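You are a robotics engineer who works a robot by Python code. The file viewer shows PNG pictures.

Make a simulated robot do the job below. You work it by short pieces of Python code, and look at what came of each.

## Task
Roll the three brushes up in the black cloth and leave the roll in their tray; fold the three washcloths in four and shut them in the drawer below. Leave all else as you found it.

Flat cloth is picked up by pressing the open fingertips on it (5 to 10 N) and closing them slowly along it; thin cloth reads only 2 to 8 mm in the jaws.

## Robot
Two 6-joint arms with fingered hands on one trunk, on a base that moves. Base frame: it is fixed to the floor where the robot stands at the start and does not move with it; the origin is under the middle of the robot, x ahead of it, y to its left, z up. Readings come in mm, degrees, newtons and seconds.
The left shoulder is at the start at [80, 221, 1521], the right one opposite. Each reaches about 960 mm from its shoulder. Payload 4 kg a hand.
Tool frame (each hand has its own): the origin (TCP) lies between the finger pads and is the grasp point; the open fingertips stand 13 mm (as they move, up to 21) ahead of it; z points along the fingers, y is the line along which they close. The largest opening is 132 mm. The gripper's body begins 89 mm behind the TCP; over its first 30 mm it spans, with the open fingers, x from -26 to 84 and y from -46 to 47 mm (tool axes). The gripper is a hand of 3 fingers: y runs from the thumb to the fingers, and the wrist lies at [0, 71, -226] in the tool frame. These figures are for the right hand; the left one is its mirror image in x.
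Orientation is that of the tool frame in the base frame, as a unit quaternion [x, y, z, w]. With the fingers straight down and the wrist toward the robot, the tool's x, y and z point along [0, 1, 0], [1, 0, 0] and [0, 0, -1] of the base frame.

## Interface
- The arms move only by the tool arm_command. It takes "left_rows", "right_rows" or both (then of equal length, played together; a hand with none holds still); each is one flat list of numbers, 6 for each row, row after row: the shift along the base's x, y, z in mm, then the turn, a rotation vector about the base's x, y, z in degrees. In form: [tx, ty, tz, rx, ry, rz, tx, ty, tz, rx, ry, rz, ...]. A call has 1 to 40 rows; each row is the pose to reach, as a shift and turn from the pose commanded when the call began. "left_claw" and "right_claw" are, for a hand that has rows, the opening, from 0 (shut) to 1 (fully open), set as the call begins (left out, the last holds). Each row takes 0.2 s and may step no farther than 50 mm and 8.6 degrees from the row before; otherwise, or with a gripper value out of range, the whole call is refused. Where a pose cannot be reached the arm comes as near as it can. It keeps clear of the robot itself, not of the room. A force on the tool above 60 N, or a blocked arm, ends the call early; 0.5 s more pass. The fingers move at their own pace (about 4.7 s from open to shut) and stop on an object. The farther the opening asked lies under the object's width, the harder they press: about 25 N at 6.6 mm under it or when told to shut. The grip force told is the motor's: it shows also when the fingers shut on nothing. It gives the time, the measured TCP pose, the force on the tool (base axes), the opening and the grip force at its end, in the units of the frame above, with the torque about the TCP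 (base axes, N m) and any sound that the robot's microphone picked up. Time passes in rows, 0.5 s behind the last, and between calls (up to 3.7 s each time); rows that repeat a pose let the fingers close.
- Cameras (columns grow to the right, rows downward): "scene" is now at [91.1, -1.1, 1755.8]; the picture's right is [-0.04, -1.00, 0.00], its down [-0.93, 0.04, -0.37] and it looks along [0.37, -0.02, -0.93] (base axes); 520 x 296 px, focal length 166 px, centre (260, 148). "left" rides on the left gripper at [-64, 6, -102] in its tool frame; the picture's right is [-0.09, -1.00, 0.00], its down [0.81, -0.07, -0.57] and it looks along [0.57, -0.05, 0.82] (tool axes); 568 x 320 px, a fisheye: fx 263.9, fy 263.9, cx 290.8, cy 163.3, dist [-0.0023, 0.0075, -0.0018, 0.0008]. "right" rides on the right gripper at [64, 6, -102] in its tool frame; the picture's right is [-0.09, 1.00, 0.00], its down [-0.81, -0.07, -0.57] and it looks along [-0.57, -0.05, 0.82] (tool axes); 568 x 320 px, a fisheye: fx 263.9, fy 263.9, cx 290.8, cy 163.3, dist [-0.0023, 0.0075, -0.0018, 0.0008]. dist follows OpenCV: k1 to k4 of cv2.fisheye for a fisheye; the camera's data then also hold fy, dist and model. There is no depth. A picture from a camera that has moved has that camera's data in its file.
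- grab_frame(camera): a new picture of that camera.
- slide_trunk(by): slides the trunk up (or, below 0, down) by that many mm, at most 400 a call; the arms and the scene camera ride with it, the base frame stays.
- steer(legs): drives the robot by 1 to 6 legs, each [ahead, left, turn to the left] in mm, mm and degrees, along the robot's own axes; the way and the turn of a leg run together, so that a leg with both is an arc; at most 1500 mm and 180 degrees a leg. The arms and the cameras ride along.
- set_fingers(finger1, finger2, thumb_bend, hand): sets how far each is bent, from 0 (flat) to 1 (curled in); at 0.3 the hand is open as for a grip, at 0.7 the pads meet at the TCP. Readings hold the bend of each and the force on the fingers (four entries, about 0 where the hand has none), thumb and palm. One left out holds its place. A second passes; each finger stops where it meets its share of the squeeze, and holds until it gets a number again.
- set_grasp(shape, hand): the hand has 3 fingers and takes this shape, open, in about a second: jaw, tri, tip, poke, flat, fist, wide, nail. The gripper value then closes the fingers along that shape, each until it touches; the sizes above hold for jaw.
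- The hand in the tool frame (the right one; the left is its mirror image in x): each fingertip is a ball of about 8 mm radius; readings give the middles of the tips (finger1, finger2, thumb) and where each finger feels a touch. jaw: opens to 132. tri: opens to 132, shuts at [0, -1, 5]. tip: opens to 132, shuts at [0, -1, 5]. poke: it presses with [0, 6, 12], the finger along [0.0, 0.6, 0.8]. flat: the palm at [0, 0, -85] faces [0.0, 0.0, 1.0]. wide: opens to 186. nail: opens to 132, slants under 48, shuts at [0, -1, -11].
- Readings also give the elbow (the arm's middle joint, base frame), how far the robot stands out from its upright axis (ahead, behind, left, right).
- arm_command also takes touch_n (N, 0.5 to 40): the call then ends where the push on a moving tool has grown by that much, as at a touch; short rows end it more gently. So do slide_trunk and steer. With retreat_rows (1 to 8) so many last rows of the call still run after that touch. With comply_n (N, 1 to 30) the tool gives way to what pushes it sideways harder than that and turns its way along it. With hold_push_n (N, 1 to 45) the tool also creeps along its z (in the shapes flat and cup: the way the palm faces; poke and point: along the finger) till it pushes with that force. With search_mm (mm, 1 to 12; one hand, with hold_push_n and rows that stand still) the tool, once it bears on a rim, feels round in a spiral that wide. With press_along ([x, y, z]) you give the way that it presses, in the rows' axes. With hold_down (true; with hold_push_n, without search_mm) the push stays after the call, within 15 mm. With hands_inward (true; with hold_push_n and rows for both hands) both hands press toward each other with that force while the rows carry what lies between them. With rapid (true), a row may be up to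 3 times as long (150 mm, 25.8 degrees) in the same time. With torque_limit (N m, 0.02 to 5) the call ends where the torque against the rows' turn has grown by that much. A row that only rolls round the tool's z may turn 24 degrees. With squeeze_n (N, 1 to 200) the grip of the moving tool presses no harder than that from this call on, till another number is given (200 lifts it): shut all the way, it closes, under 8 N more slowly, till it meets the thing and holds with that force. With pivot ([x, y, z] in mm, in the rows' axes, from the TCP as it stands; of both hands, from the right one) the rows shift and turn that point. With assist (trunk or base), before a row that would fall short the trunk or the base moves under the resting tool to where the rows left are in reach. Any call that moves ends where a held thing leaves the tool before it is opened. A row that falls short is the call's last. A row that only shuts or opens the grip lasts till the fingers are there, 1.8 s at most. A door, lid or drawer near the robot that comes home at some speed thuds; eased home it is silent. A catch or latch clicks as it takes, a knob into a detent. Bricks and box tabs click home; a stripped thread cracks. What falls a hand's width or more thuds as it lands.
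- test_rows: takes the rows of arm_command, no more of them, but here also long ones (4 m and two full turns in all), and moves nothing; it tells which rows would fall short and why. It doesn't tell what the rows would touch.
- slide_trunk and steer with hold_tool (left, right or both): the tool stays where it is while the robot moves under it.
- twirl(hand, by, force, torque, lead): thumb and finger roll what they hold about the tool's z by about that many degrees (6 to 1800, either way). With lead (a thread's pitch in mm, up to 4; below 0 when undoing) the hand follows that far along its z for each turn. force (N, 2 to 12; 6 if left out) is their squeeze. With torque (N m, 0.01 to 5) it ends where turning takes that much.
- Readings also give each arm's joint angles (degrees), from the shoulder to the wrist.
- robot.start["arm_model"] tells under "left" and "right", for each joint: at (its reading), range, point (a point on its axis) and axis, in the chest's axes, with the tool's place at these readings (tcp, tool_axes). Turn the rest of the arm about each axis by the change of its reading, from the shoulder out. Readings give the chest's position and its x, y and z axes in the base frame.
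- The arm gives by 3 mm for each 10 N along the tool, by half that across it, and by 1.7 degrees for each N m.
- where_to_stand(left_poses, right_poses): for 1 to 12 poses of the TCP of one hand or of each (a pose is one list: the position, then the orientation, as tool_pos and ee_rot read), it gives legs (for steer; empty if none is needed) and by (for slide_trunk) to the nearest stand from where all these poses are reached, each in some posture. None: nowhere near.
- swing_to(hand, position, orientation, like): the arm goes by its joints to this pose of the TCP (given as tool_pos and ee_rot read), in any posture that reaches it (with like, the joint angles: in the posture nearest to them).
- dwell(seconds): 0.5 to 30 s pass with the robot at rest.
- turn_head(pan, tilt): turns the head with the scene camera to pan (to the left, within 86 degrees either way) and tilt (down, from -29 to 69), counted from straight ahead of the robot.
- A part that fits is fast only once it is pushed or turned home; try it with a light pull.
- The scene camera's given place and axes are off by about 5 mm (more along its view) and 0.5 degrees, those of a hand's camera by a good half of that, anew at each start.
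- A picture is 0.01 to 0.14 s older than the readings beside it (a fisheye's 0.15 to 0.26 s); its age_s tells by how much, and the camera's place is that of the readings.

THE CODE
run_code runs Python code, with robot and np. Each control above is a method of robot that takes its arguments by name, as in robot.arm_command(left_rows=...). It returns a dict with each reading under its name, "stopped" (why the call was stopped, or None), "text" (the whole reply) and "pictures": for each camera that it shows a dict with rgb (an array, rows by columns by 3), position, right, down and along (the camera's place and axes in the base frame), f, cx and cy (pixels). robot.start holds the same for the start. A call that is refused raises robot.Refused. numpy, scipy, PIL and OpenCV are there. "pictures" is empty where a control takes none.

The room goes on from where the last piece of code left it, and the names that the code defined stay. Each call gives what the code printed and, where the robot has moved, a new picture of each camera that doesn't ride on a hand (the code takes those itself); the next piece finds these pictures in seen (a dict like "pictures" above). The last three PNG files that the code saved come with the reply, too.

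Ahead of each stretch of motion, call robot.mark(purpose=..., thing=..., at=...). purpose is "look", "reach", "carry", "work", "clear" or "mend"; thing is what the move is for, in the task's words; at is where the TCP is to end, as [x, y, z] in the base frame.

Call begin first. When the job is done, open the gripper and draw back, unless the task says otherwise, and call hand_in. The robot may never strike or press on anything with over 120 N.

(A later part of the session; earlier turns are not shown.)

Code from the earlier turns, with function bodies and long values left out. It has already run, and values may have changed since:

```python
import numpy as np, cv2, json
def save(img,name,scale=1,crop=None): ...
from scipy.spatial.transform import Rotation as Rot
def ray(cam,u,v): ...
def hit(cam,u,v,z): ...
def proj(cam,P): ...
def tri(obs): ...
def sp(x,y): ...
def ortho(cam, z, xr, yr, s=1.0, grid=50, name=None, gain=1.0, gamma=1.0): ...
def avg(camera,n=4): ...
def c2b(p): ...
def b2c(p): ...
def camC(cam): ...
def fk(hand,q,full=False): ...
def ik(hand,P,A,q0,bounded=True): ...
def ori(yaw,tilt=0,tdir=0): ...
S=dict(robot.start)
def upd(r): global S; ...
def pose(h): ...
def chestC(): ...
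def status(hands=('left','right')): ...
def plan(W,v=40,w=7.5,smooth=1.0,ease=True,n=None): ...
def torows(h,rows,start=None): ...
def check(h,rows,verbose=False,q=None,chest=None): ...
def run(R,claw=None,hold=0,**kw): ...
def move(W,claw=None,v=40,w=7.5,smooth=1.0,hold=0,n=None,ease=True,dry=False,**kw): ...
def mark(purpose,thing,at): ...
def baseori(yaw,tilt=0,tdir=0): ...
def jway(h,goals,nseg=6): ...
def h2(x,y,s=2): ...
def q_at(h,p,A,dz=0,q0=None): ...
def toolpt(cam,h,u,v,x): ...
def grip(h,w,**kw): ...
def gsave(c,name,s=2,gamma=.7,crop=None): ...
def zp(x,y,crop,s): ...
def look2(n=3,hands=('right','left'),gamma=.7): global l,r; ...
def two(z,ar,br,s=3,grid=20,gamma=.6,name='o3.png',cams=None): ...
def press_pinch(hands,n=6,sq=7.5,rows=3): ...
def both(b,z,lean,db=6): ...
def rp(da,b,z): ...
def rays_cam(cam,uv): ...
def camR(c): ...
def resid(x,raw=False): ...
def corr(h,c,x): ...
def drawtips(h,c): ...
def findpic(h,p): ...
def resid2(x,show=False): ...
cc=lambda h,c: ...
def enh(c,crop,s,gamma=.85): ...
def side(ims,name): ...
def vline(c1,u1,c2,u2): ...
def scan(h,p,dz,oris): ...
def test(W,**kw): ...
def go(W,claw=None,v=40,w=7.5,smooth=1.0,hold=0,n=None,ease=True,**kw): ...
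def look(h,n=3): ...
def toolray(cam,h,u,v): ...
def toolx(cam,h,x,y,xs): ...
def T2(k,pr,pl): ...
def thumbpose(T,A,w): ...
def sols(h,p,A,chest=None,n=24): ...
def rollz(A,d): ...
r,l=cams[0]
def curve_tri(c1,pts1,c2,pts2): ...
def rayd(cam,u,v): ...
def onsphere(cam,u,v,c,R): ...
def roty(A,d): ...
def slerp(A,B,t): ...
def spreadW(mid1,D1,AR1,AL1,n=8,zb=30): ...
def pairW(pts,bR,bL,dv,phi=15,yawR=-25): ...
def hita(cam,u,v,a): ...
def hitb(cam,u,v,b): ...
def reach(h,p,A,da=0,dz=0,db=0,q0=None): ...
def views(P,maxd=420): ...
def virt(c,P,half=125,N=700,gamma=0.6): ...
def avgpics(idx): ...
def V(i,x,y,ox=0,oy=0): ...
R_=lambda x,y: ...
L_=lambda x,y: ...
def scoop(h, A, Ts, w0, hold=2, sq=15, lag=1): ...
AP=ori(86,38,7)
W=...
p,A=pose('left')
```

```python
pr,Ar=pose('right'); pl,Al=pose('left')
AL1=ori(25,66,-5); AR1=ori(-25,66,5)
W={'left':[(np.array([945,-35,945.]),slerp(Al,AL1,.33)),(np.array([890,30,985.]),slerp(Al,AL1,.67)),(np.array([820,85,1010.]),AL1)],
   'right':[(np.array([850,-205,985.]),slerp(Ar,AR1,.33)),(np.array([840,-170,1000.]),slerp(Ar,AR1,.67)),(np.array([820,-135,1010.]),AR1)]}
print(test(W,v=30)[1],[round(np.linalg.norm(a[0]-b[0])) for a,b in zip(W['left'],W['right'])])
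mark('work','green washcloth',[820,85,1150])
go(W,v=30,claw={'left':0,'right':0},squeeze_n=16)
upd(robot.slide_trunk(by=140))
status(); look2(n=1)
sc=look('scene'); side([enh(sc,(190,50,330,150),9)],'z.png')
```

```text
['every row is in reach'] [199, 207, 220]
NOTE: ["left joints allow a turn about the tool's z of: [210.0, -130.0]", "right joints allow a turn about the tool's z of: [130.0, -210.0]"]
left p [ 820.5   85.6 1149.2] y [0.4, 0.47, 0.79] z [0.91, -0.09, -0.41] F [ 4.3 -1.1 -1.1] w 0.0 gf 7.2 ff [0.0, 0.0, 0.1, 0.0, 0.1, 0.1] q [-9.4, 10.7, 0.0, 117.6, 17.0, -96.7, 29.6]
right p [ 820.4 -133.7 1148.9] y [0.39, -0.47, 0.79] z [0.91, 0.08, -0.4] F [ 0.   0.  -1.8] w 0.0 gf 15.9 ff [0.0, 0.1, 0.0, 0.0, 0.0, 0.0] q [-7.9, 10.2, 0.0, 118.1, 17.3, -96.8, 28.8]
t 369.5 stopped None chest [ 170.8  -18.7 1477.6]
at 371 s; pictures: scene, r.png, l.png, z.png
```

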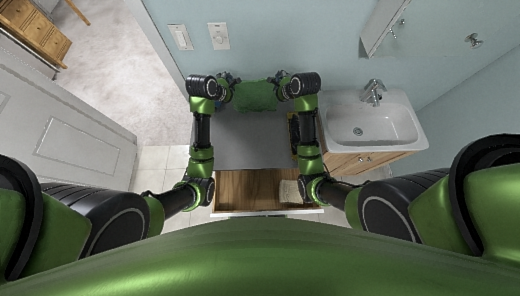

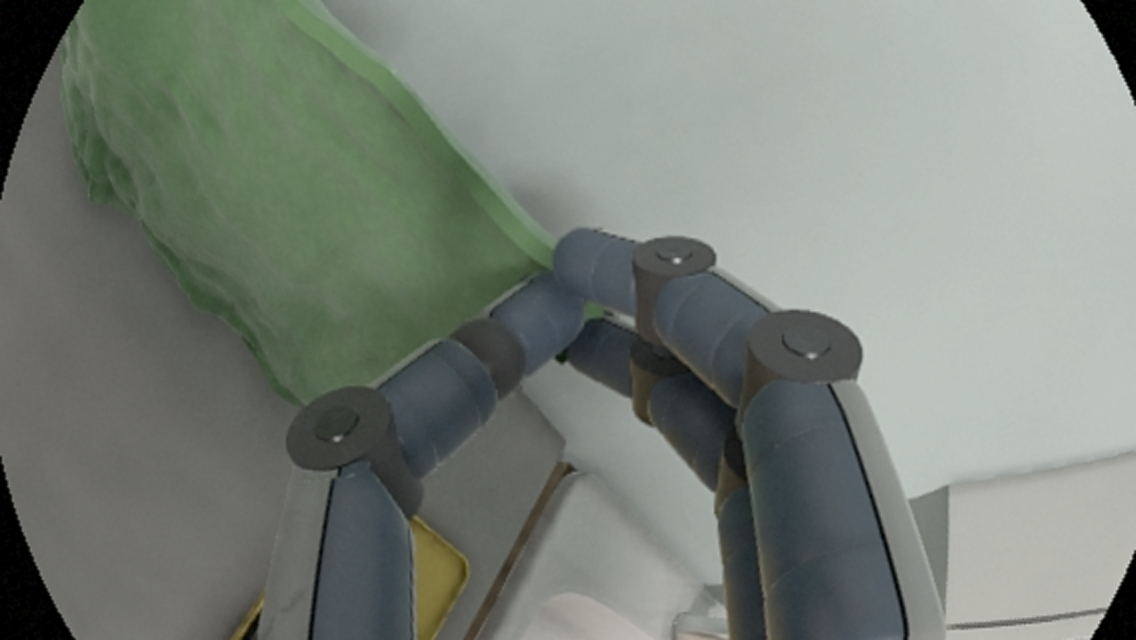

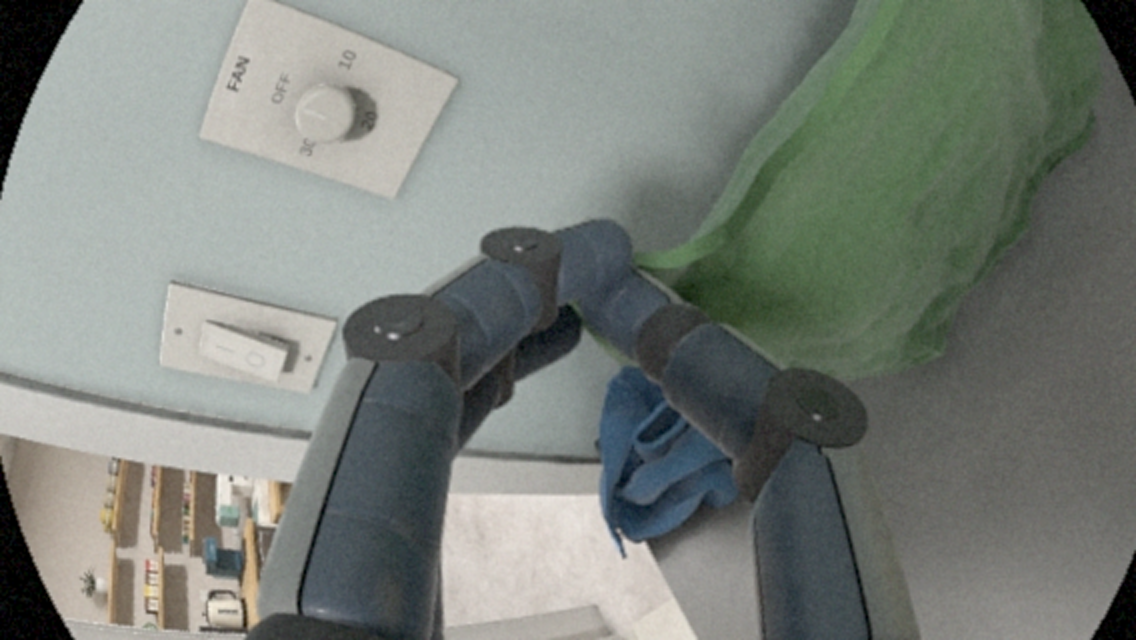

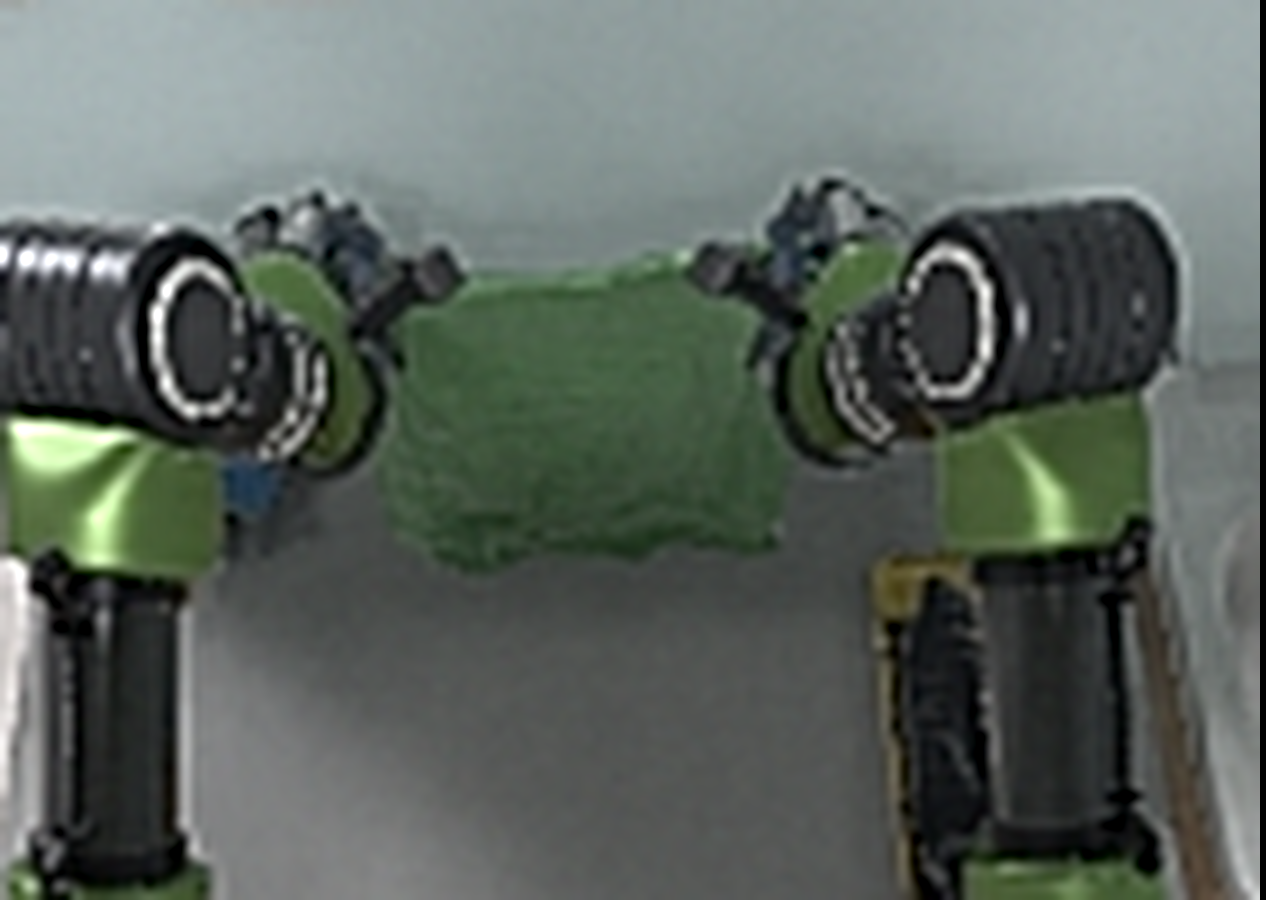

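```python
AL1=ori(22,70,-5); AR1=ori(-22,70,5)
W={'left':[(np.array([720,112,1152.]),AL1),(np.array([625,138,1148.]),AL1)],
   'right':[(np.array([720,-115,1152.]),AR1),(np.array([625,-98,1148.]),AR1)]}
print(test(W,v=30)[1])
go(W,v=28)
status(); look2(n=1)
```

```text
['left hand would fall short: row 8 (row 8: joint 3 at its end (1 is at the shoulder); short by 14.0 mm and 0.0 degrees; the last pose is in reach with the trunk moved by 50.0 mm; with assist the robot looks for a place from which the rows are in reach)']
['left hand would fall short: row 9 (row 9: joint 3 at its end (1 is at the shoulder); short by 14.0 mm and 0.0 degrees; the last pose is in reach with the trunk moved by 50.0 mm; with assist the robot looks for a place from which the rows are in reach)']
Traceback (most recent call last):
  File "code179", line 5, in <module>
    go(W,v=28)
    ~~^^^^^^^^
  File "code69", line 10, in go
    print(t); raise Exception('not in reach')
              ^^^^^^^^^^^^^^^^^^^^^^^^^^^^^^^
Exception: not in reach
at 372 s; pictures: scene
```

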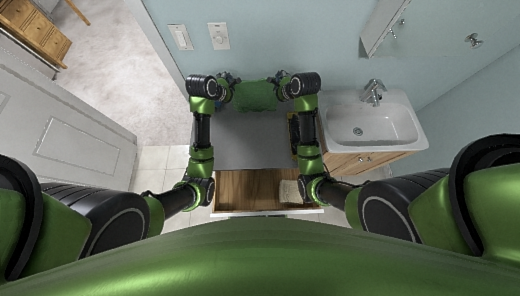

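```python
Rz=Rot.from_euler('z',18.5,degrees=True).as_matrix()
def bp(p,A): return list(c2b(np.array(p,float)))+list(Rot.from_matrix(Rz@A).as_quat())
print(np.round(bp(*pose('left')),2),S['left_tool_pos'],S['left_ee_rot'])
P=[bp((700,20,862),ori(90)),bp((690,20,1020),ori(90,8,0)),bp((400,-100,990),ori(90,5,-70)),bp((382,-120,828),ori(90,9,-90)),bp((385,-15,723),ori(90,45,-90))]
res=robot.where_to_stand(left_poses=P); print({k:v for k,v in res.items() if k in('legs','by','text')})
```

```text
[ 750.9  341.5 1149.2    0.3    0.8    0.3    0.4] [750.9, 341.5, 1149.2] [0.332, 0.77, 0.323, 0.438]
{'text': 'legs: []\nby: -100.0', 'legs': [], 'by': -100.0}
at 372 s; pictures: scene
```

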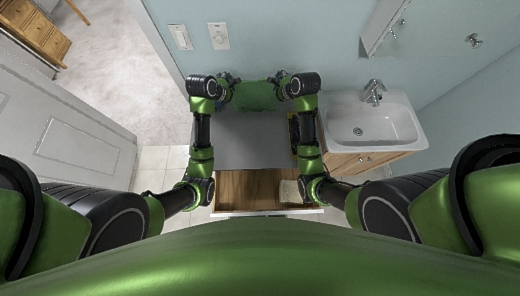

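```python
W={'left':[(np.array([740,105,1150.]),AL1),(np.array([660,122,1142.]),AL1)],
   'right':[(np.array([740,-122,1150.]),AR1),(np.array([660,-114,1142.]),AR1)]}
print(test(W,v=28)[1])
go(W,v=28)
status(); look2(n=1)
```

```text
['every row is in reach']
NOTE: ["left joints allow a turn about the tool's z of: [210.0, -120.0]", "right joints allow a turn about the tool's z of: [110.0, -220.0]"]
left p [ 659.1  121.5 1143. ] y [0.34, 0.42, 0.84] z [0.94, -0.08, -0.34] F [ 4.6 -2.  -1.3] w 0.0 gf 7.0 ff [0.1, 0.1, 0.0, 0.1, 0.1, 0.0] q [-8.5, -16.8, 0.0, 143.1, 14.8, -92.2, 24.9]
right p [ 659.2 -114.2 1143.7] y [0.35, -0.42, 0.84] z [0.93, 0.09, -0.34] F [ 0.6  1.6 -1.9] w 0.0 gf 15.9 ff [0.0, 0.0, 0.1, 0.1, 0.0, 0.0] q [-18.6, -14.9, 0.0, 141.9, 9.2, -91.3, 32.7]
t 374.1 stopped None chest [ 168.7  -18.6 1477.6]
at 375 s; pictures: scene, r.png, l.png
```

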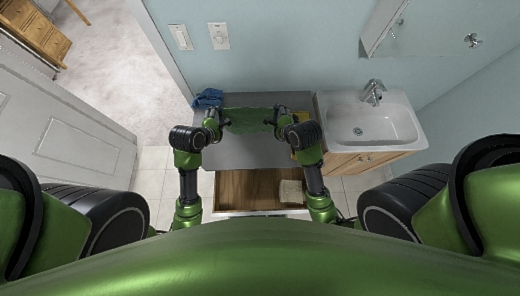

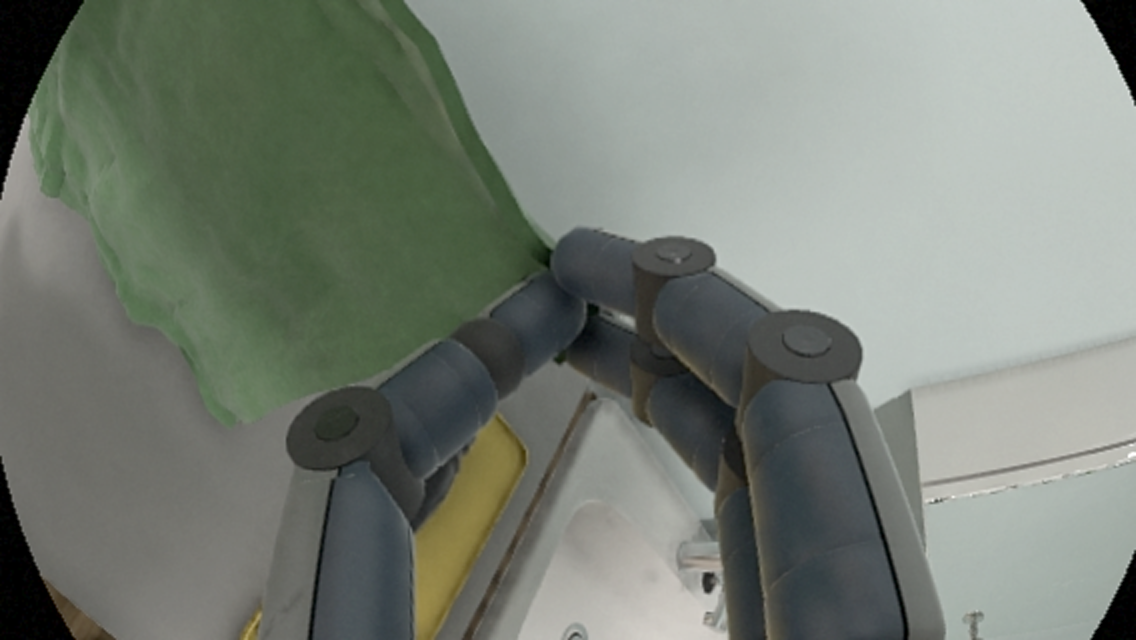

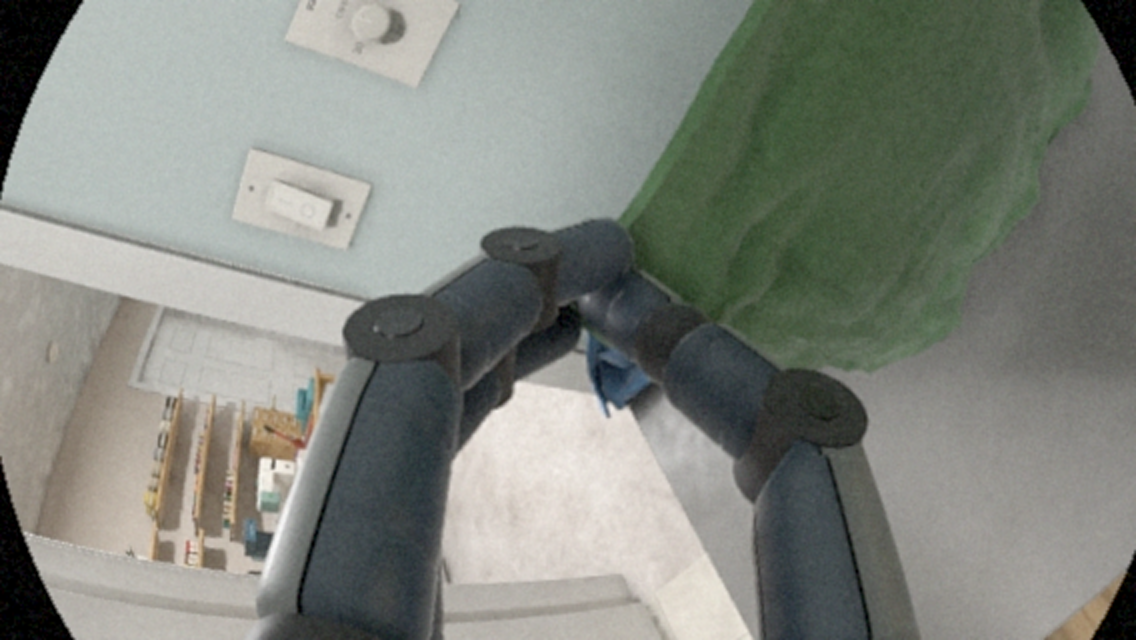

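```python
look2(n=1)
sc=look('scene'); side([enh(sc,(195,70,325,160),10,0.7)],'z.png')
```

```text
at 376 s; pictures: r.png, l.png, z.png
```

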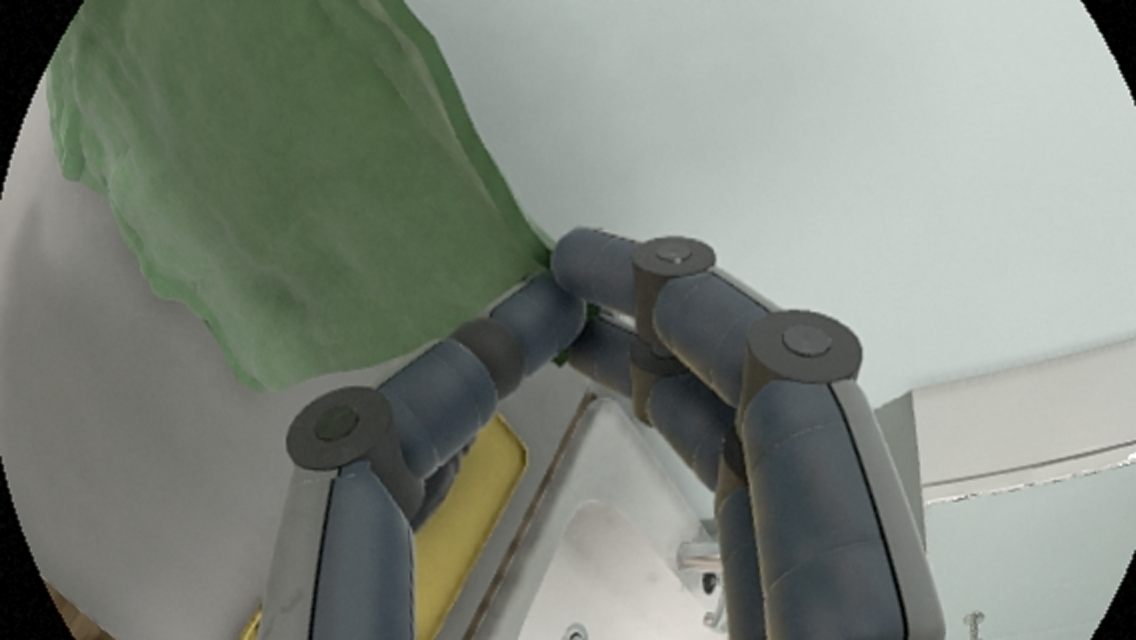

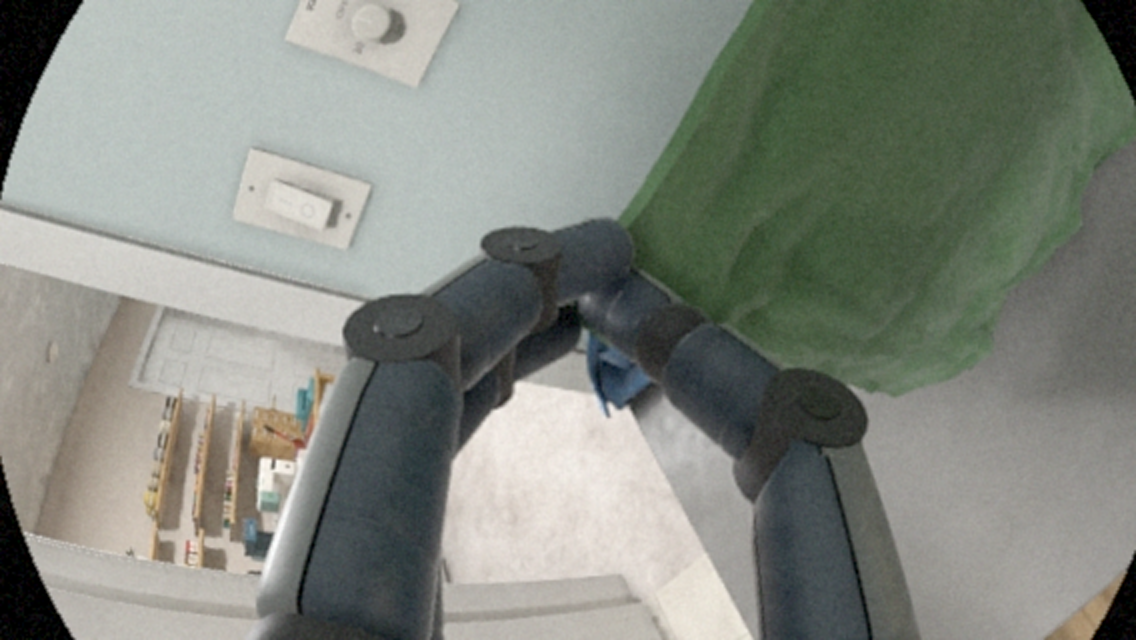

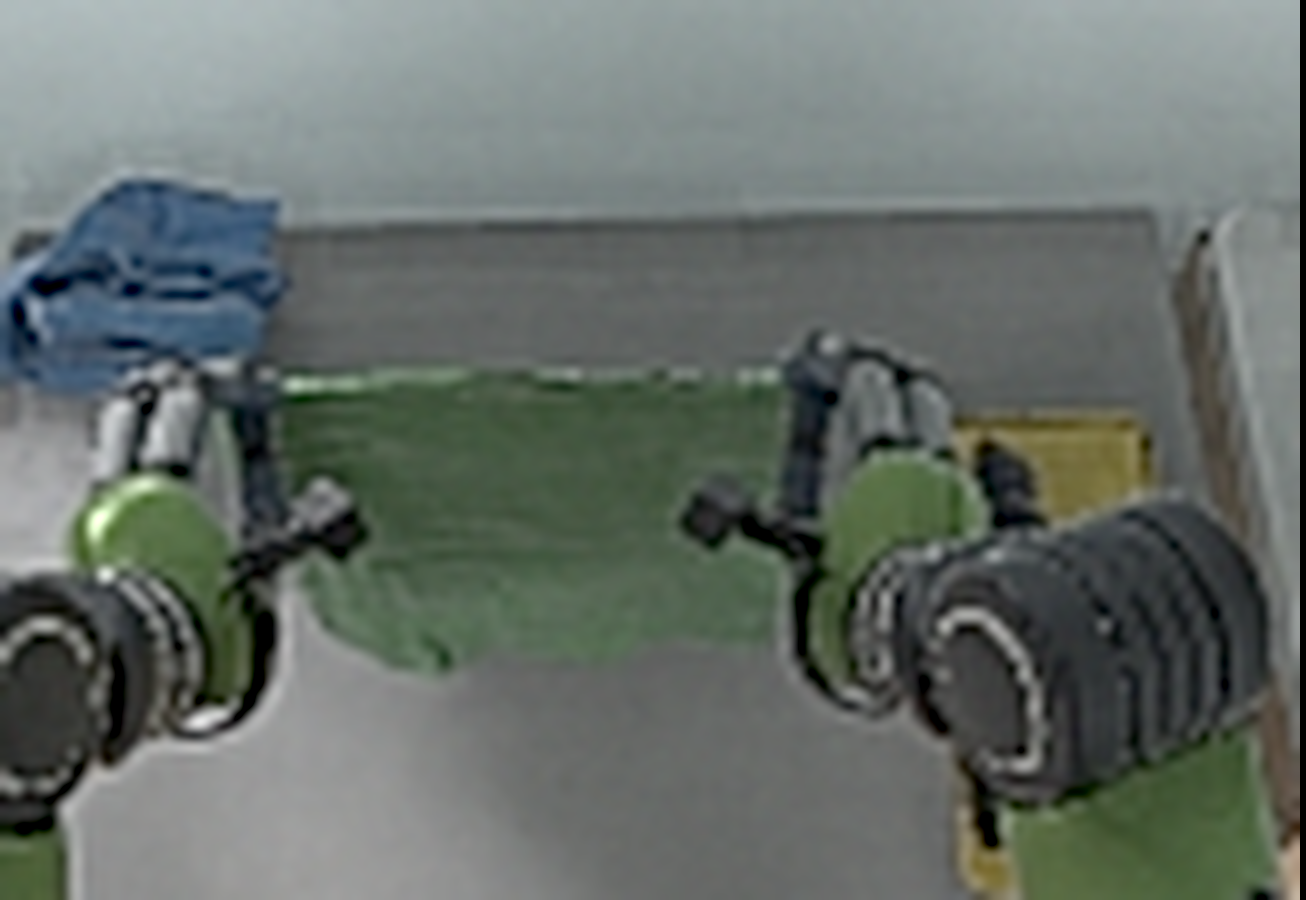

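```python
ims=[]
for i in range(3):
    l=look('left',1); r=look('right',1); sc=look('scene',1)
    ims.append(np.vstack([enh(l,(400,80,540,220),4,0.55),enh(sc,(215,110,271,150),10,0.6),enh(r,(0,10,140,130),4,0.55)]))
side(ims,'z.png')
pl=pose('left')[0]
for q in [(880,392),(975,365),(1000,300)]:
    print(q,[np.round(hita(l,*h2(*q),a)) for a in (650,670,690)])
```

```text
(880, 392) [array([650., 116., 997.]), array([670., 126., 942.]), array([690., 137., 886.])]
(975, 365) [array([650.,  81., 904.]), array([670.,  83., 826.]), array([690.,  85., 747.])]
(1000, 300) [array([650.,  49., 948.]), array([670.,  42., 881.]), array([690.,  36., 813.])]
at 377 s; pictures: z.png
```

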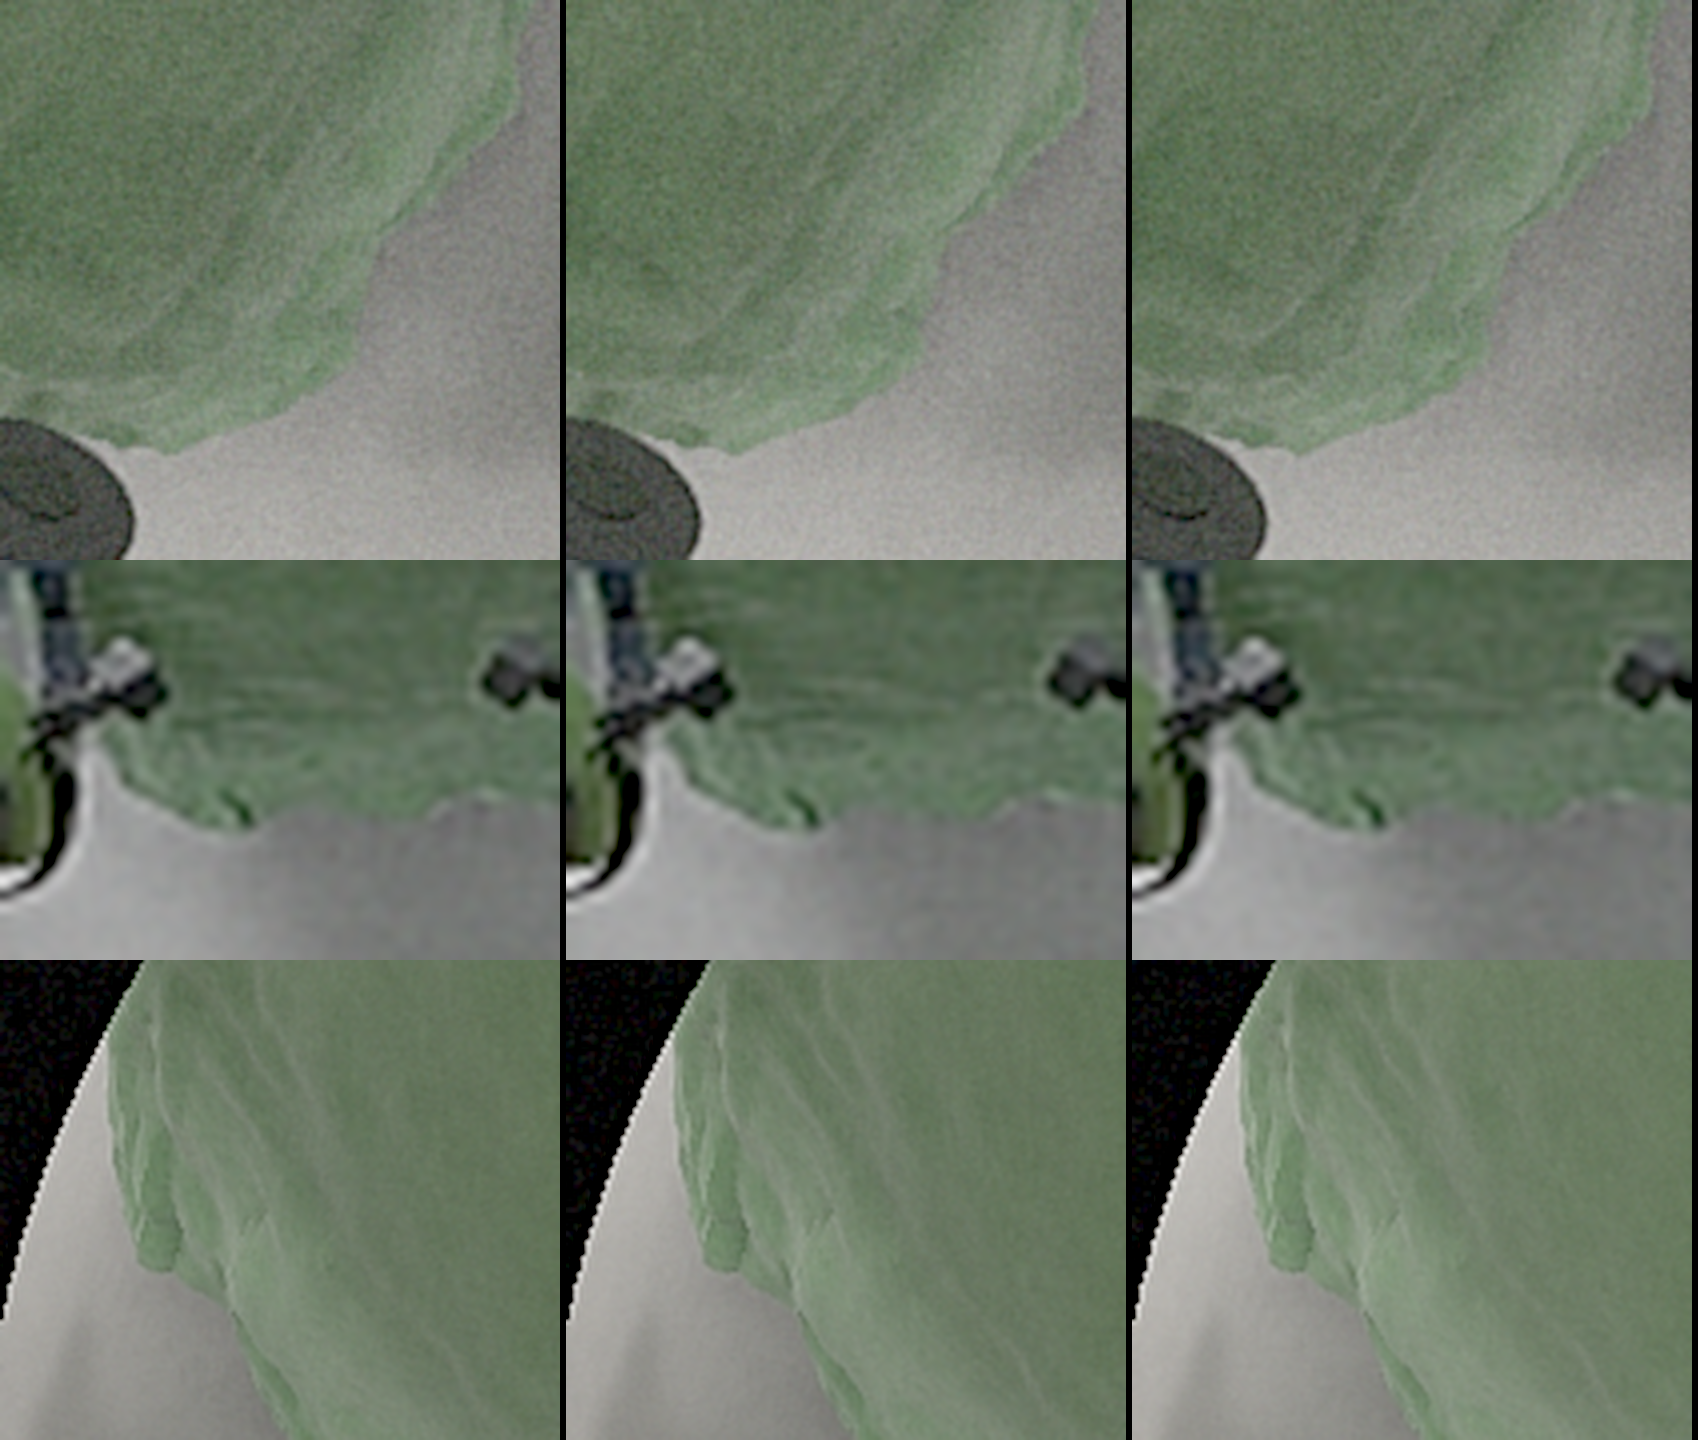

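```python
def pair2(pts,bR,bL,yaw=22):
    W={'left':[],'right':[]}
    for a,z,tilt in pts:
        W['right'].append((np.array([a,bR,z],float),ori(-yaw,tilt,5)))
        W['left'].append((np.array([a,bL,z],float),ori(yaw,tilt,-5)))
    return W
W=pair2([(662,1112,68),(710,1062,64),(762,1010,60),(815,962,55)],-113,122)
print(test(W,v=30)[1])
mark('work','green washcloth',[815,122,962])
go(W,v=30)
status(); look2(n=2)
sc=look('scene'); side([enh(sc,(195,70,325,160),10,0.7)],'z.png')
```

```text
['every row is in reach']
NOTE: ["left joints allow a turn about the tool's z of: [200.0, -130.0]", "right joints allow a turn about the tool's z of: [120.0, -210.0]"]
left p [814.4 122.8 961.8] y [0.55, 0.41, 0.73] z [0.81, -0.07, -0.58] F [ 3.7 -1.5 -0.3] w 0.0 gf 7.7 ff [0.0, 0.0, 0.0, 0.0, 0.0, 0.0] q [-4.7, 6.3, 0.0, 95.8, 17.4, -84.2, 19.1]
right p [ 815.3 -112.8  961.9] y [0.55, -0.41, 0.73] z [0.82, 0.07, -0.57] F [-0.1  1.5 -1.4] w 0.0 gf 15.7 ff [0.0, 0.0, 0.0, 0.0, 0.1, 0.0] q [-10.9, 7.2, 0.0, 94.6, 15.2, -82.1, 25.2]
t 379.7 stopped None chest [ 170.5  -18.4 1477.6]
at 380 s; pictures: scene, r.png, l.png, z.png
```

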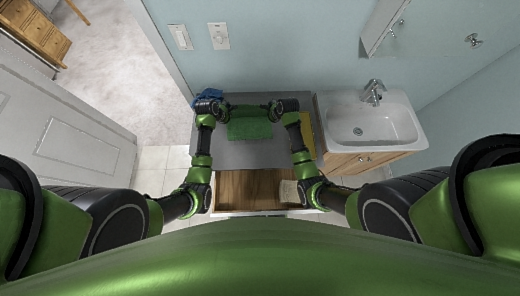

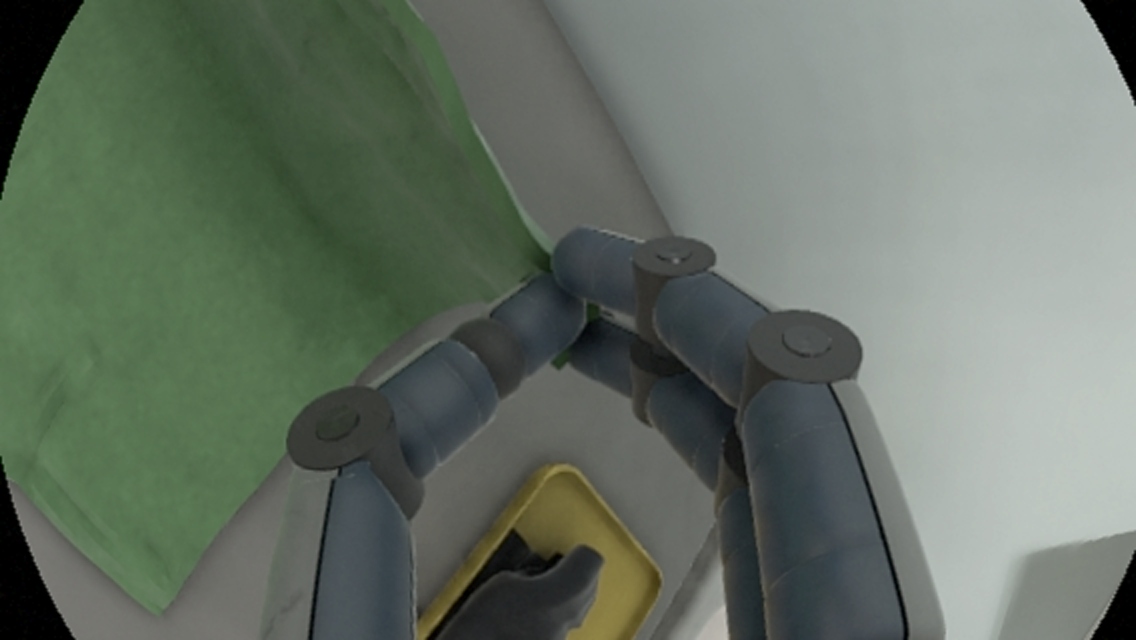

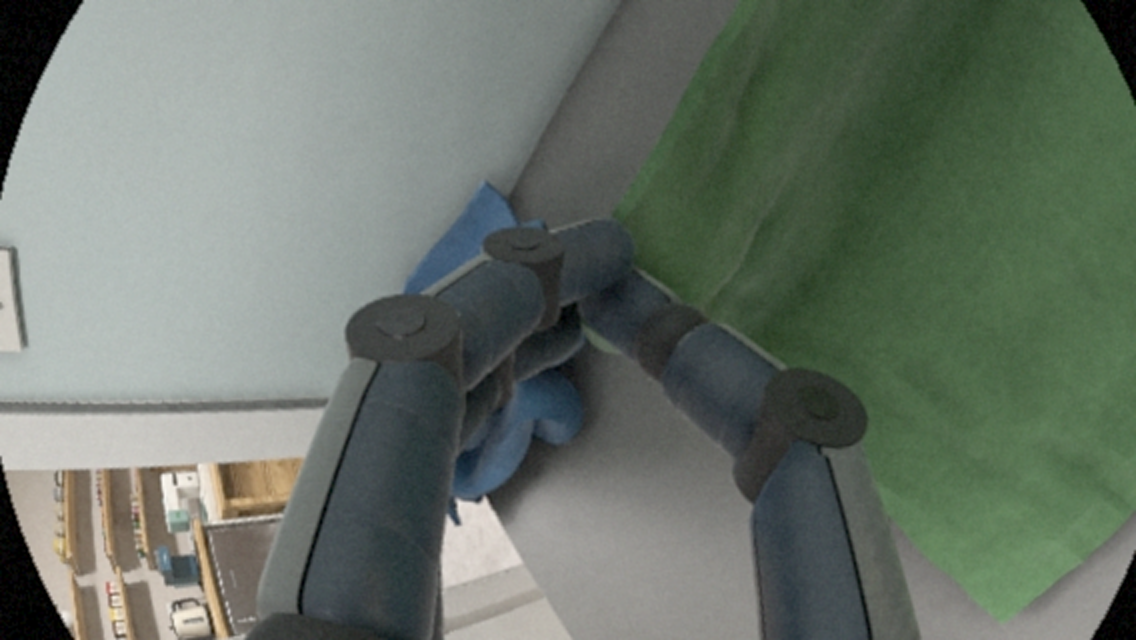

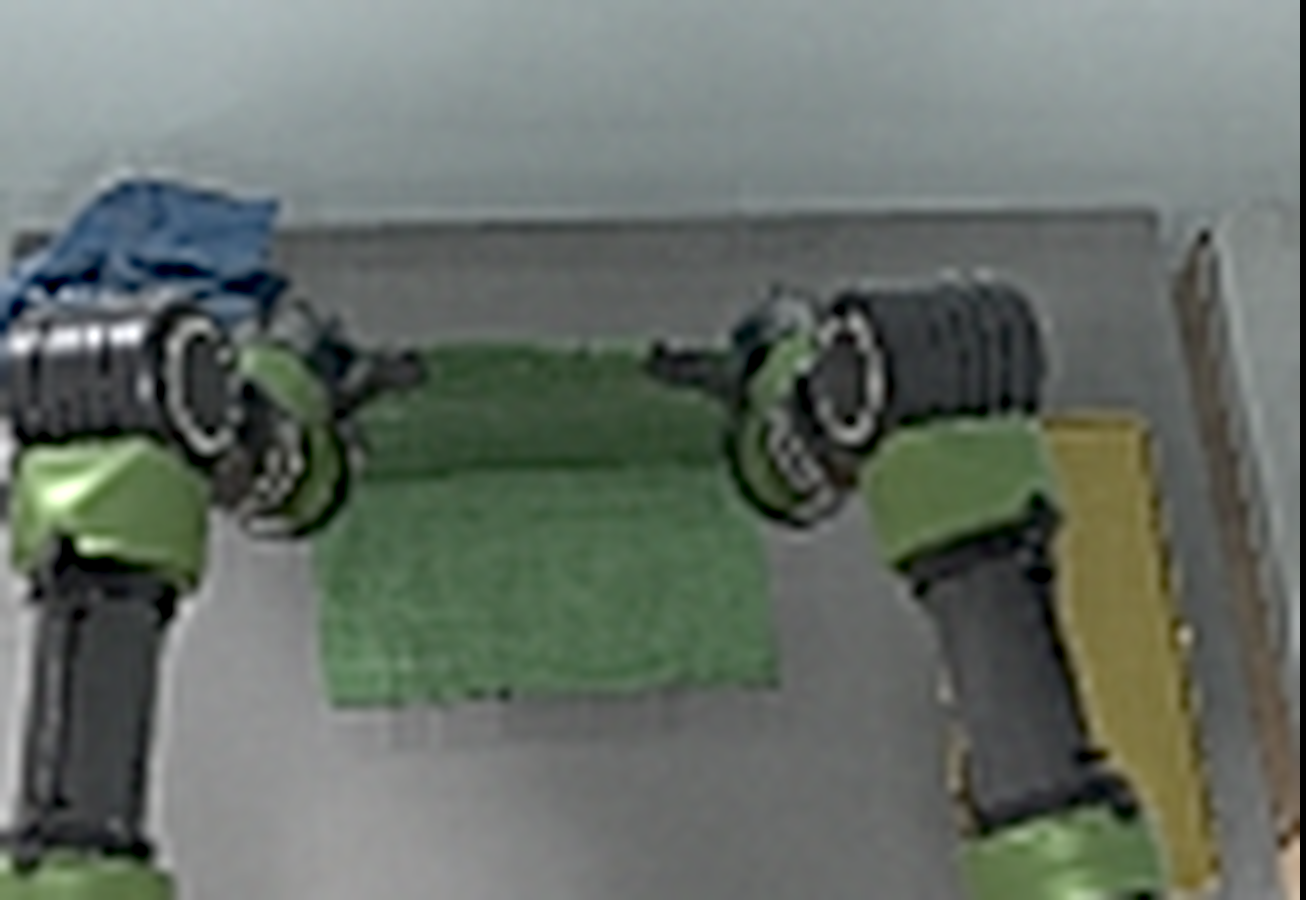

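```python
print('R',hit(r,*h2(160,614),844),hit(r,*h2(287,455),844),hit(r,*h2(15,483),844))
print('L',hit(l,*h2(1002,625),844),hit(l,*h2(888,515),844),hit(l,*h2(1130,520),844))
print(hit(sc,*zp(778,685,(195,70),10),844),hit(sc,*zp(332,706,(195,70),10),844))
```

```text
R [ 667.6 -123.7  844. ] [ 752.1 -121.4  844. ] [667.1 -52.4 844. ]
L [661.3 138.9 844. ] [729.6 146.  844. ] [659.3  76.8 844. ]
[ 669.5 -124.7  844. ] [665.1 132.3 844. ]
at 380 s; pictures: none, as the robot has not moved
```

```python
W=pair2([(770,958,53),(720,928,50),(686,894,47),(668,869,45)],-110,123,yaw=20)
mark('work','green washcloth',[668,123,869])
go(W,v=25)
status(); look2(n=2)
sc=look('scene'); side([enh(sc,(195,70,325,160),10,0.7)],'z.png')
```

```text
NOTE: ["left joints allow a turn about the tool's z of: [200.0, -130.0]", "right joints allow a turn about the tool's z of: [110.0, -220.0]"]
left p [668.8 122.6 869.1] y [0.67, 0.36, 0.64] z [0.71, -0.06, -0.71] F [ 3.5 -0.6 -0.9] w 0.0 gf 7.3 ff [0.1, 0.1, 0.0, 0.0, 0.1, 0.0] q [-7.7, -10.5, 0.0, 102.3, 15.1, -83.4, 20.5]
right p [ 667.1 -110.4  868.8] y [0.67, -0.37, 0.64] z [0.71, 0.06, -0.71] F [ 1.1  0.6 -0.7] w 0.0 gf 16.5 ff [0.1, 0.0, 0.0, 0.0, 0.1, 0.0] q [-16.3, -9.3, 0.0, 101.1, 13.9, -81.3, 29.4]
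t 382.7 stopped None chest [ 169.   -18.5 1477.6]
at 383 s; pictures: scene, r.png, l.png, z.png
```

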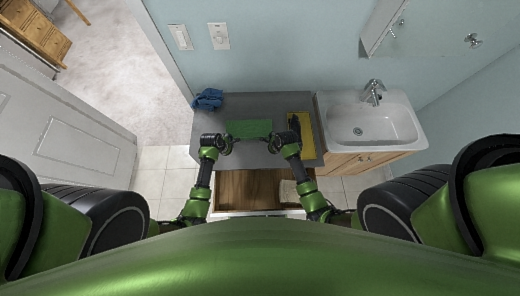

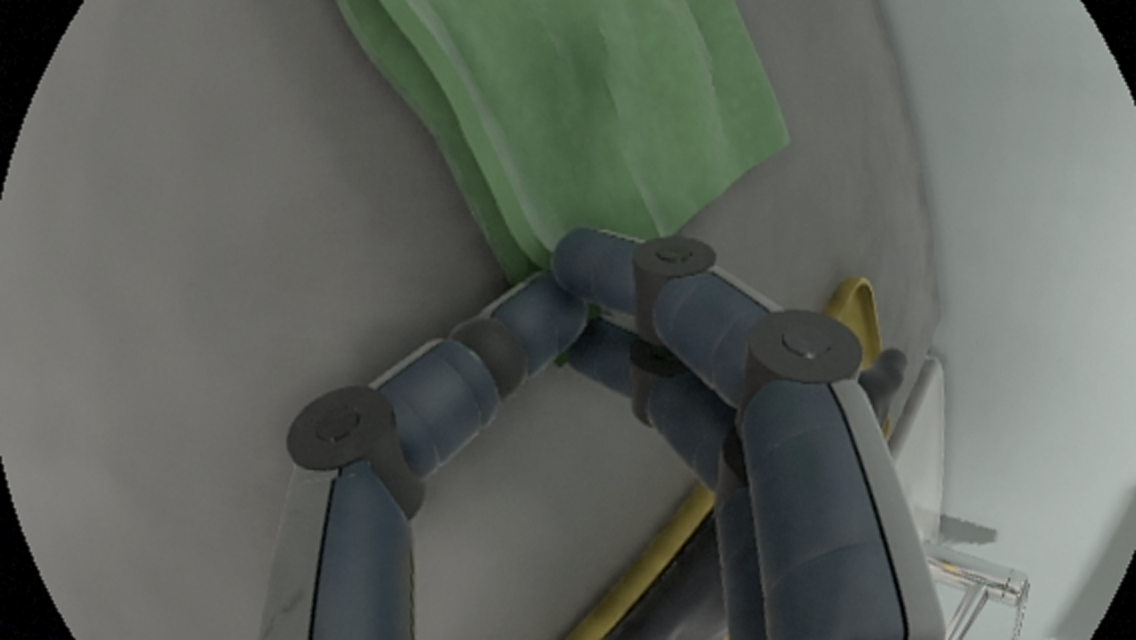

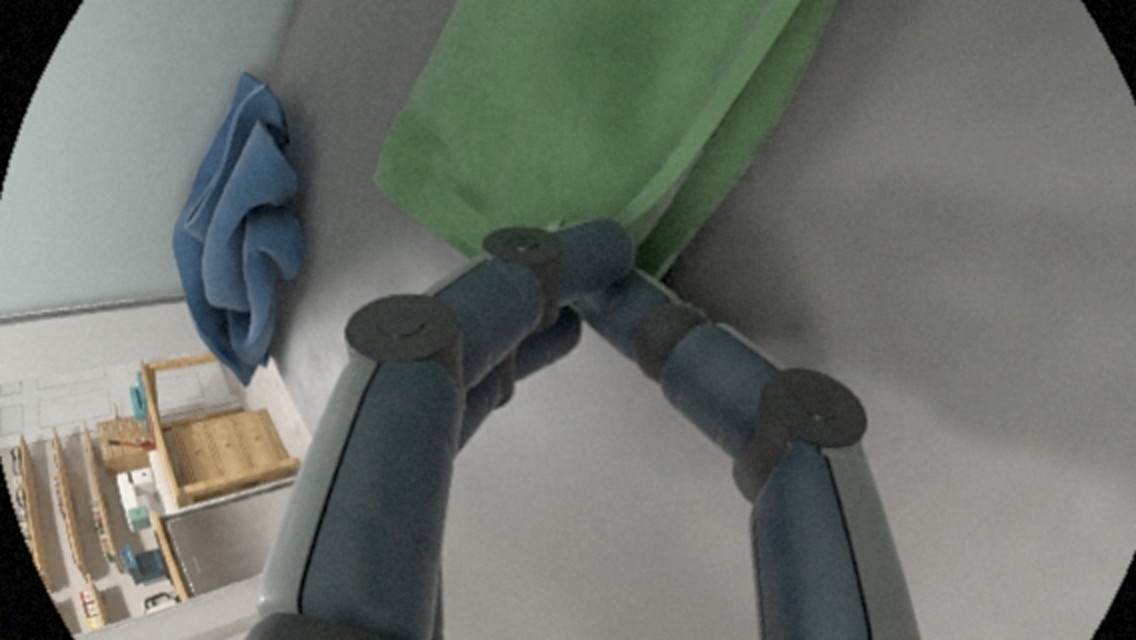

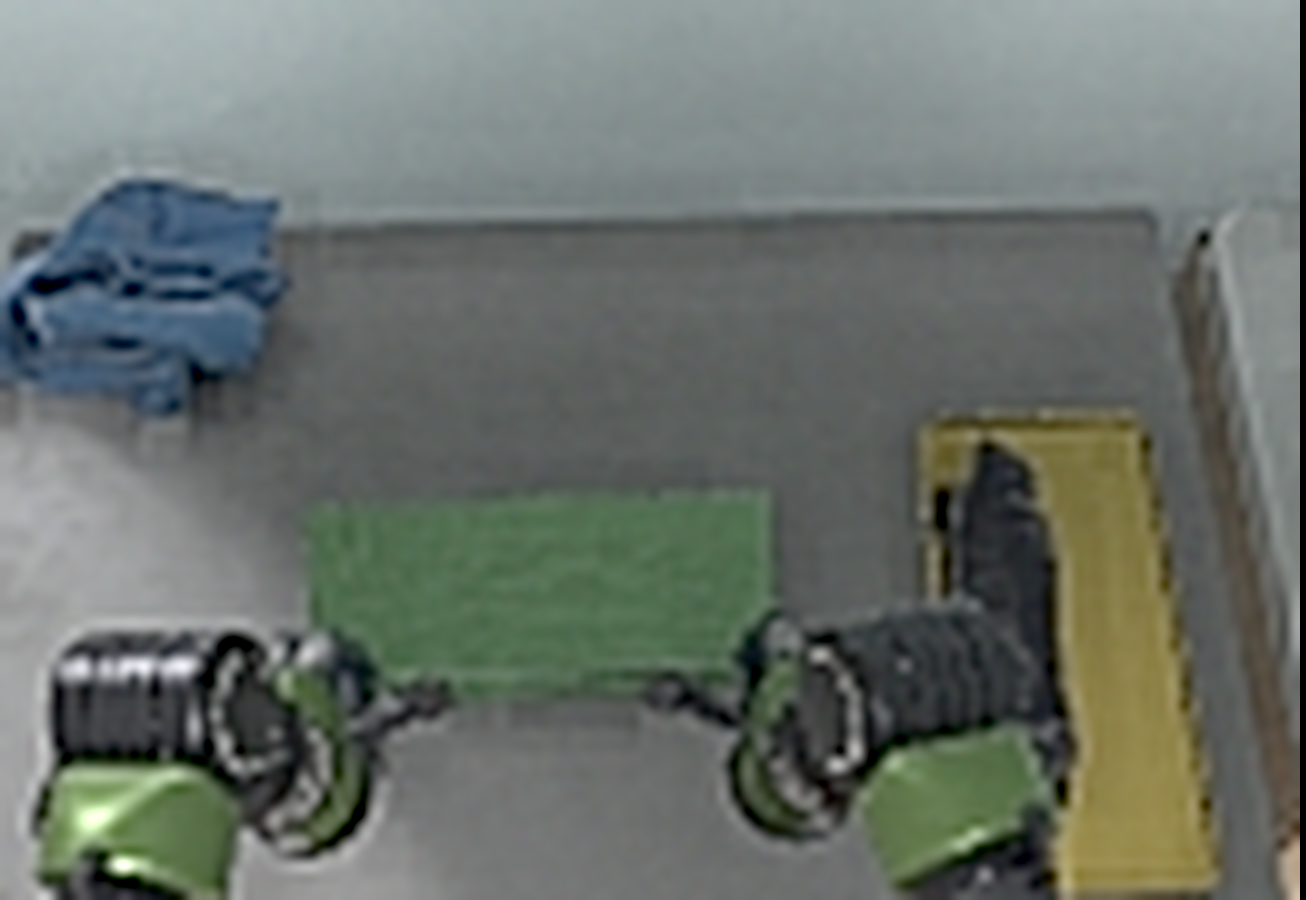

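```python
pr,Ar=pose('right'); pl,Al=pose('left')
pr=np.array([662,-110,867.]); pl=np.array([663,123,867.])
run({'right':[(pr,Ar)]*2,'left':[(pl,Al)]*2})
mark('clear','green washcloth',[728,10,950])
run({'right':[(pr,Ar)]*4,'left':[(pl,Al)]*4},claw={'right':24,'left':24})
APn=ori(91)
W={'right':[(pr+[-22,-14,4],Ar),(pr+[-35,-40,40],Ar),(pr+[-20,-80,85],ori(-28,46,5)),(np.array([670,-225,975.]),ori(-36,47,5)),(np.array([690,-250,980.]),ori(-45,48,5))],
   'left':[(pl+[-22,14,4],Al),(pl+[-30,22,45],ori(28,42,-5)),(np.array([660,100,955.]),ori(50,30,-5)),(np.array([700,45,962.]),ori(72,14,-5)),(np.array([728,10,950.]),APn)]}
print(test(W,v=35,w=8.3)[1])
go(W,v=35,w=8.3,claw={'left':72})
status(); look2(n=3,hands=('left',))
ortho(l,852,(620,830),(-160,190),3,grid=20,name='o.png',gamma=0.7)
```

```text
NOTE: ["left joints allow a turn about the tool's z of: [200.0, -130.0]", "right joints allow a turn about the tool's z of: [110.0, -220.0]"]
NOTE: ['left_mean force: [2.91, 0.34, -0.24]', 'right_mean force: [0.49, 0.18, -1.07]', "left joints allow a turn about the tool's z of: [200.0, -130.0]", "right joints allow a turn about the tool's z of: [110.0, -220.0]"]
['every row is in reach']
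NOTE: ["left joints allow a turn about the tool's z of: [40.0, -60.0]", "right joints allow a turn about the tool's z of: [130.0, -210.0]"]
left p [728.2  10.1 949.8] y [-0.02, 1.0, 0.0] z [0.0, 0.0, -1.0] F [0.1 0.6 0. ] w 72.5 gf 0.0 ff [0.1, 0.0, 0.0, 0.0, 0.1, 0.1] q [-14.4, 17.8, 0.0, 86.0, 38.1, -90.7, 110.4]
right p [ 690.  -250.7  979.7] y [0.5, -0.72, 0.48] z [0.74, 0.07, -0.67] F [ 0.3 -0.  -1. ] w 25.8 gf 0.0 ff [0.0, 0.1, 0.0, 0.0, 0.0, 0.0] q [14.1, -8.8, 0.0, 116.0, 34.3, -97.5, 25.6]
t 388.2 stopped None chest [ 170.2  -19.2 1477.6]
at 388 s; pictures: scene, l.png, o.png
```

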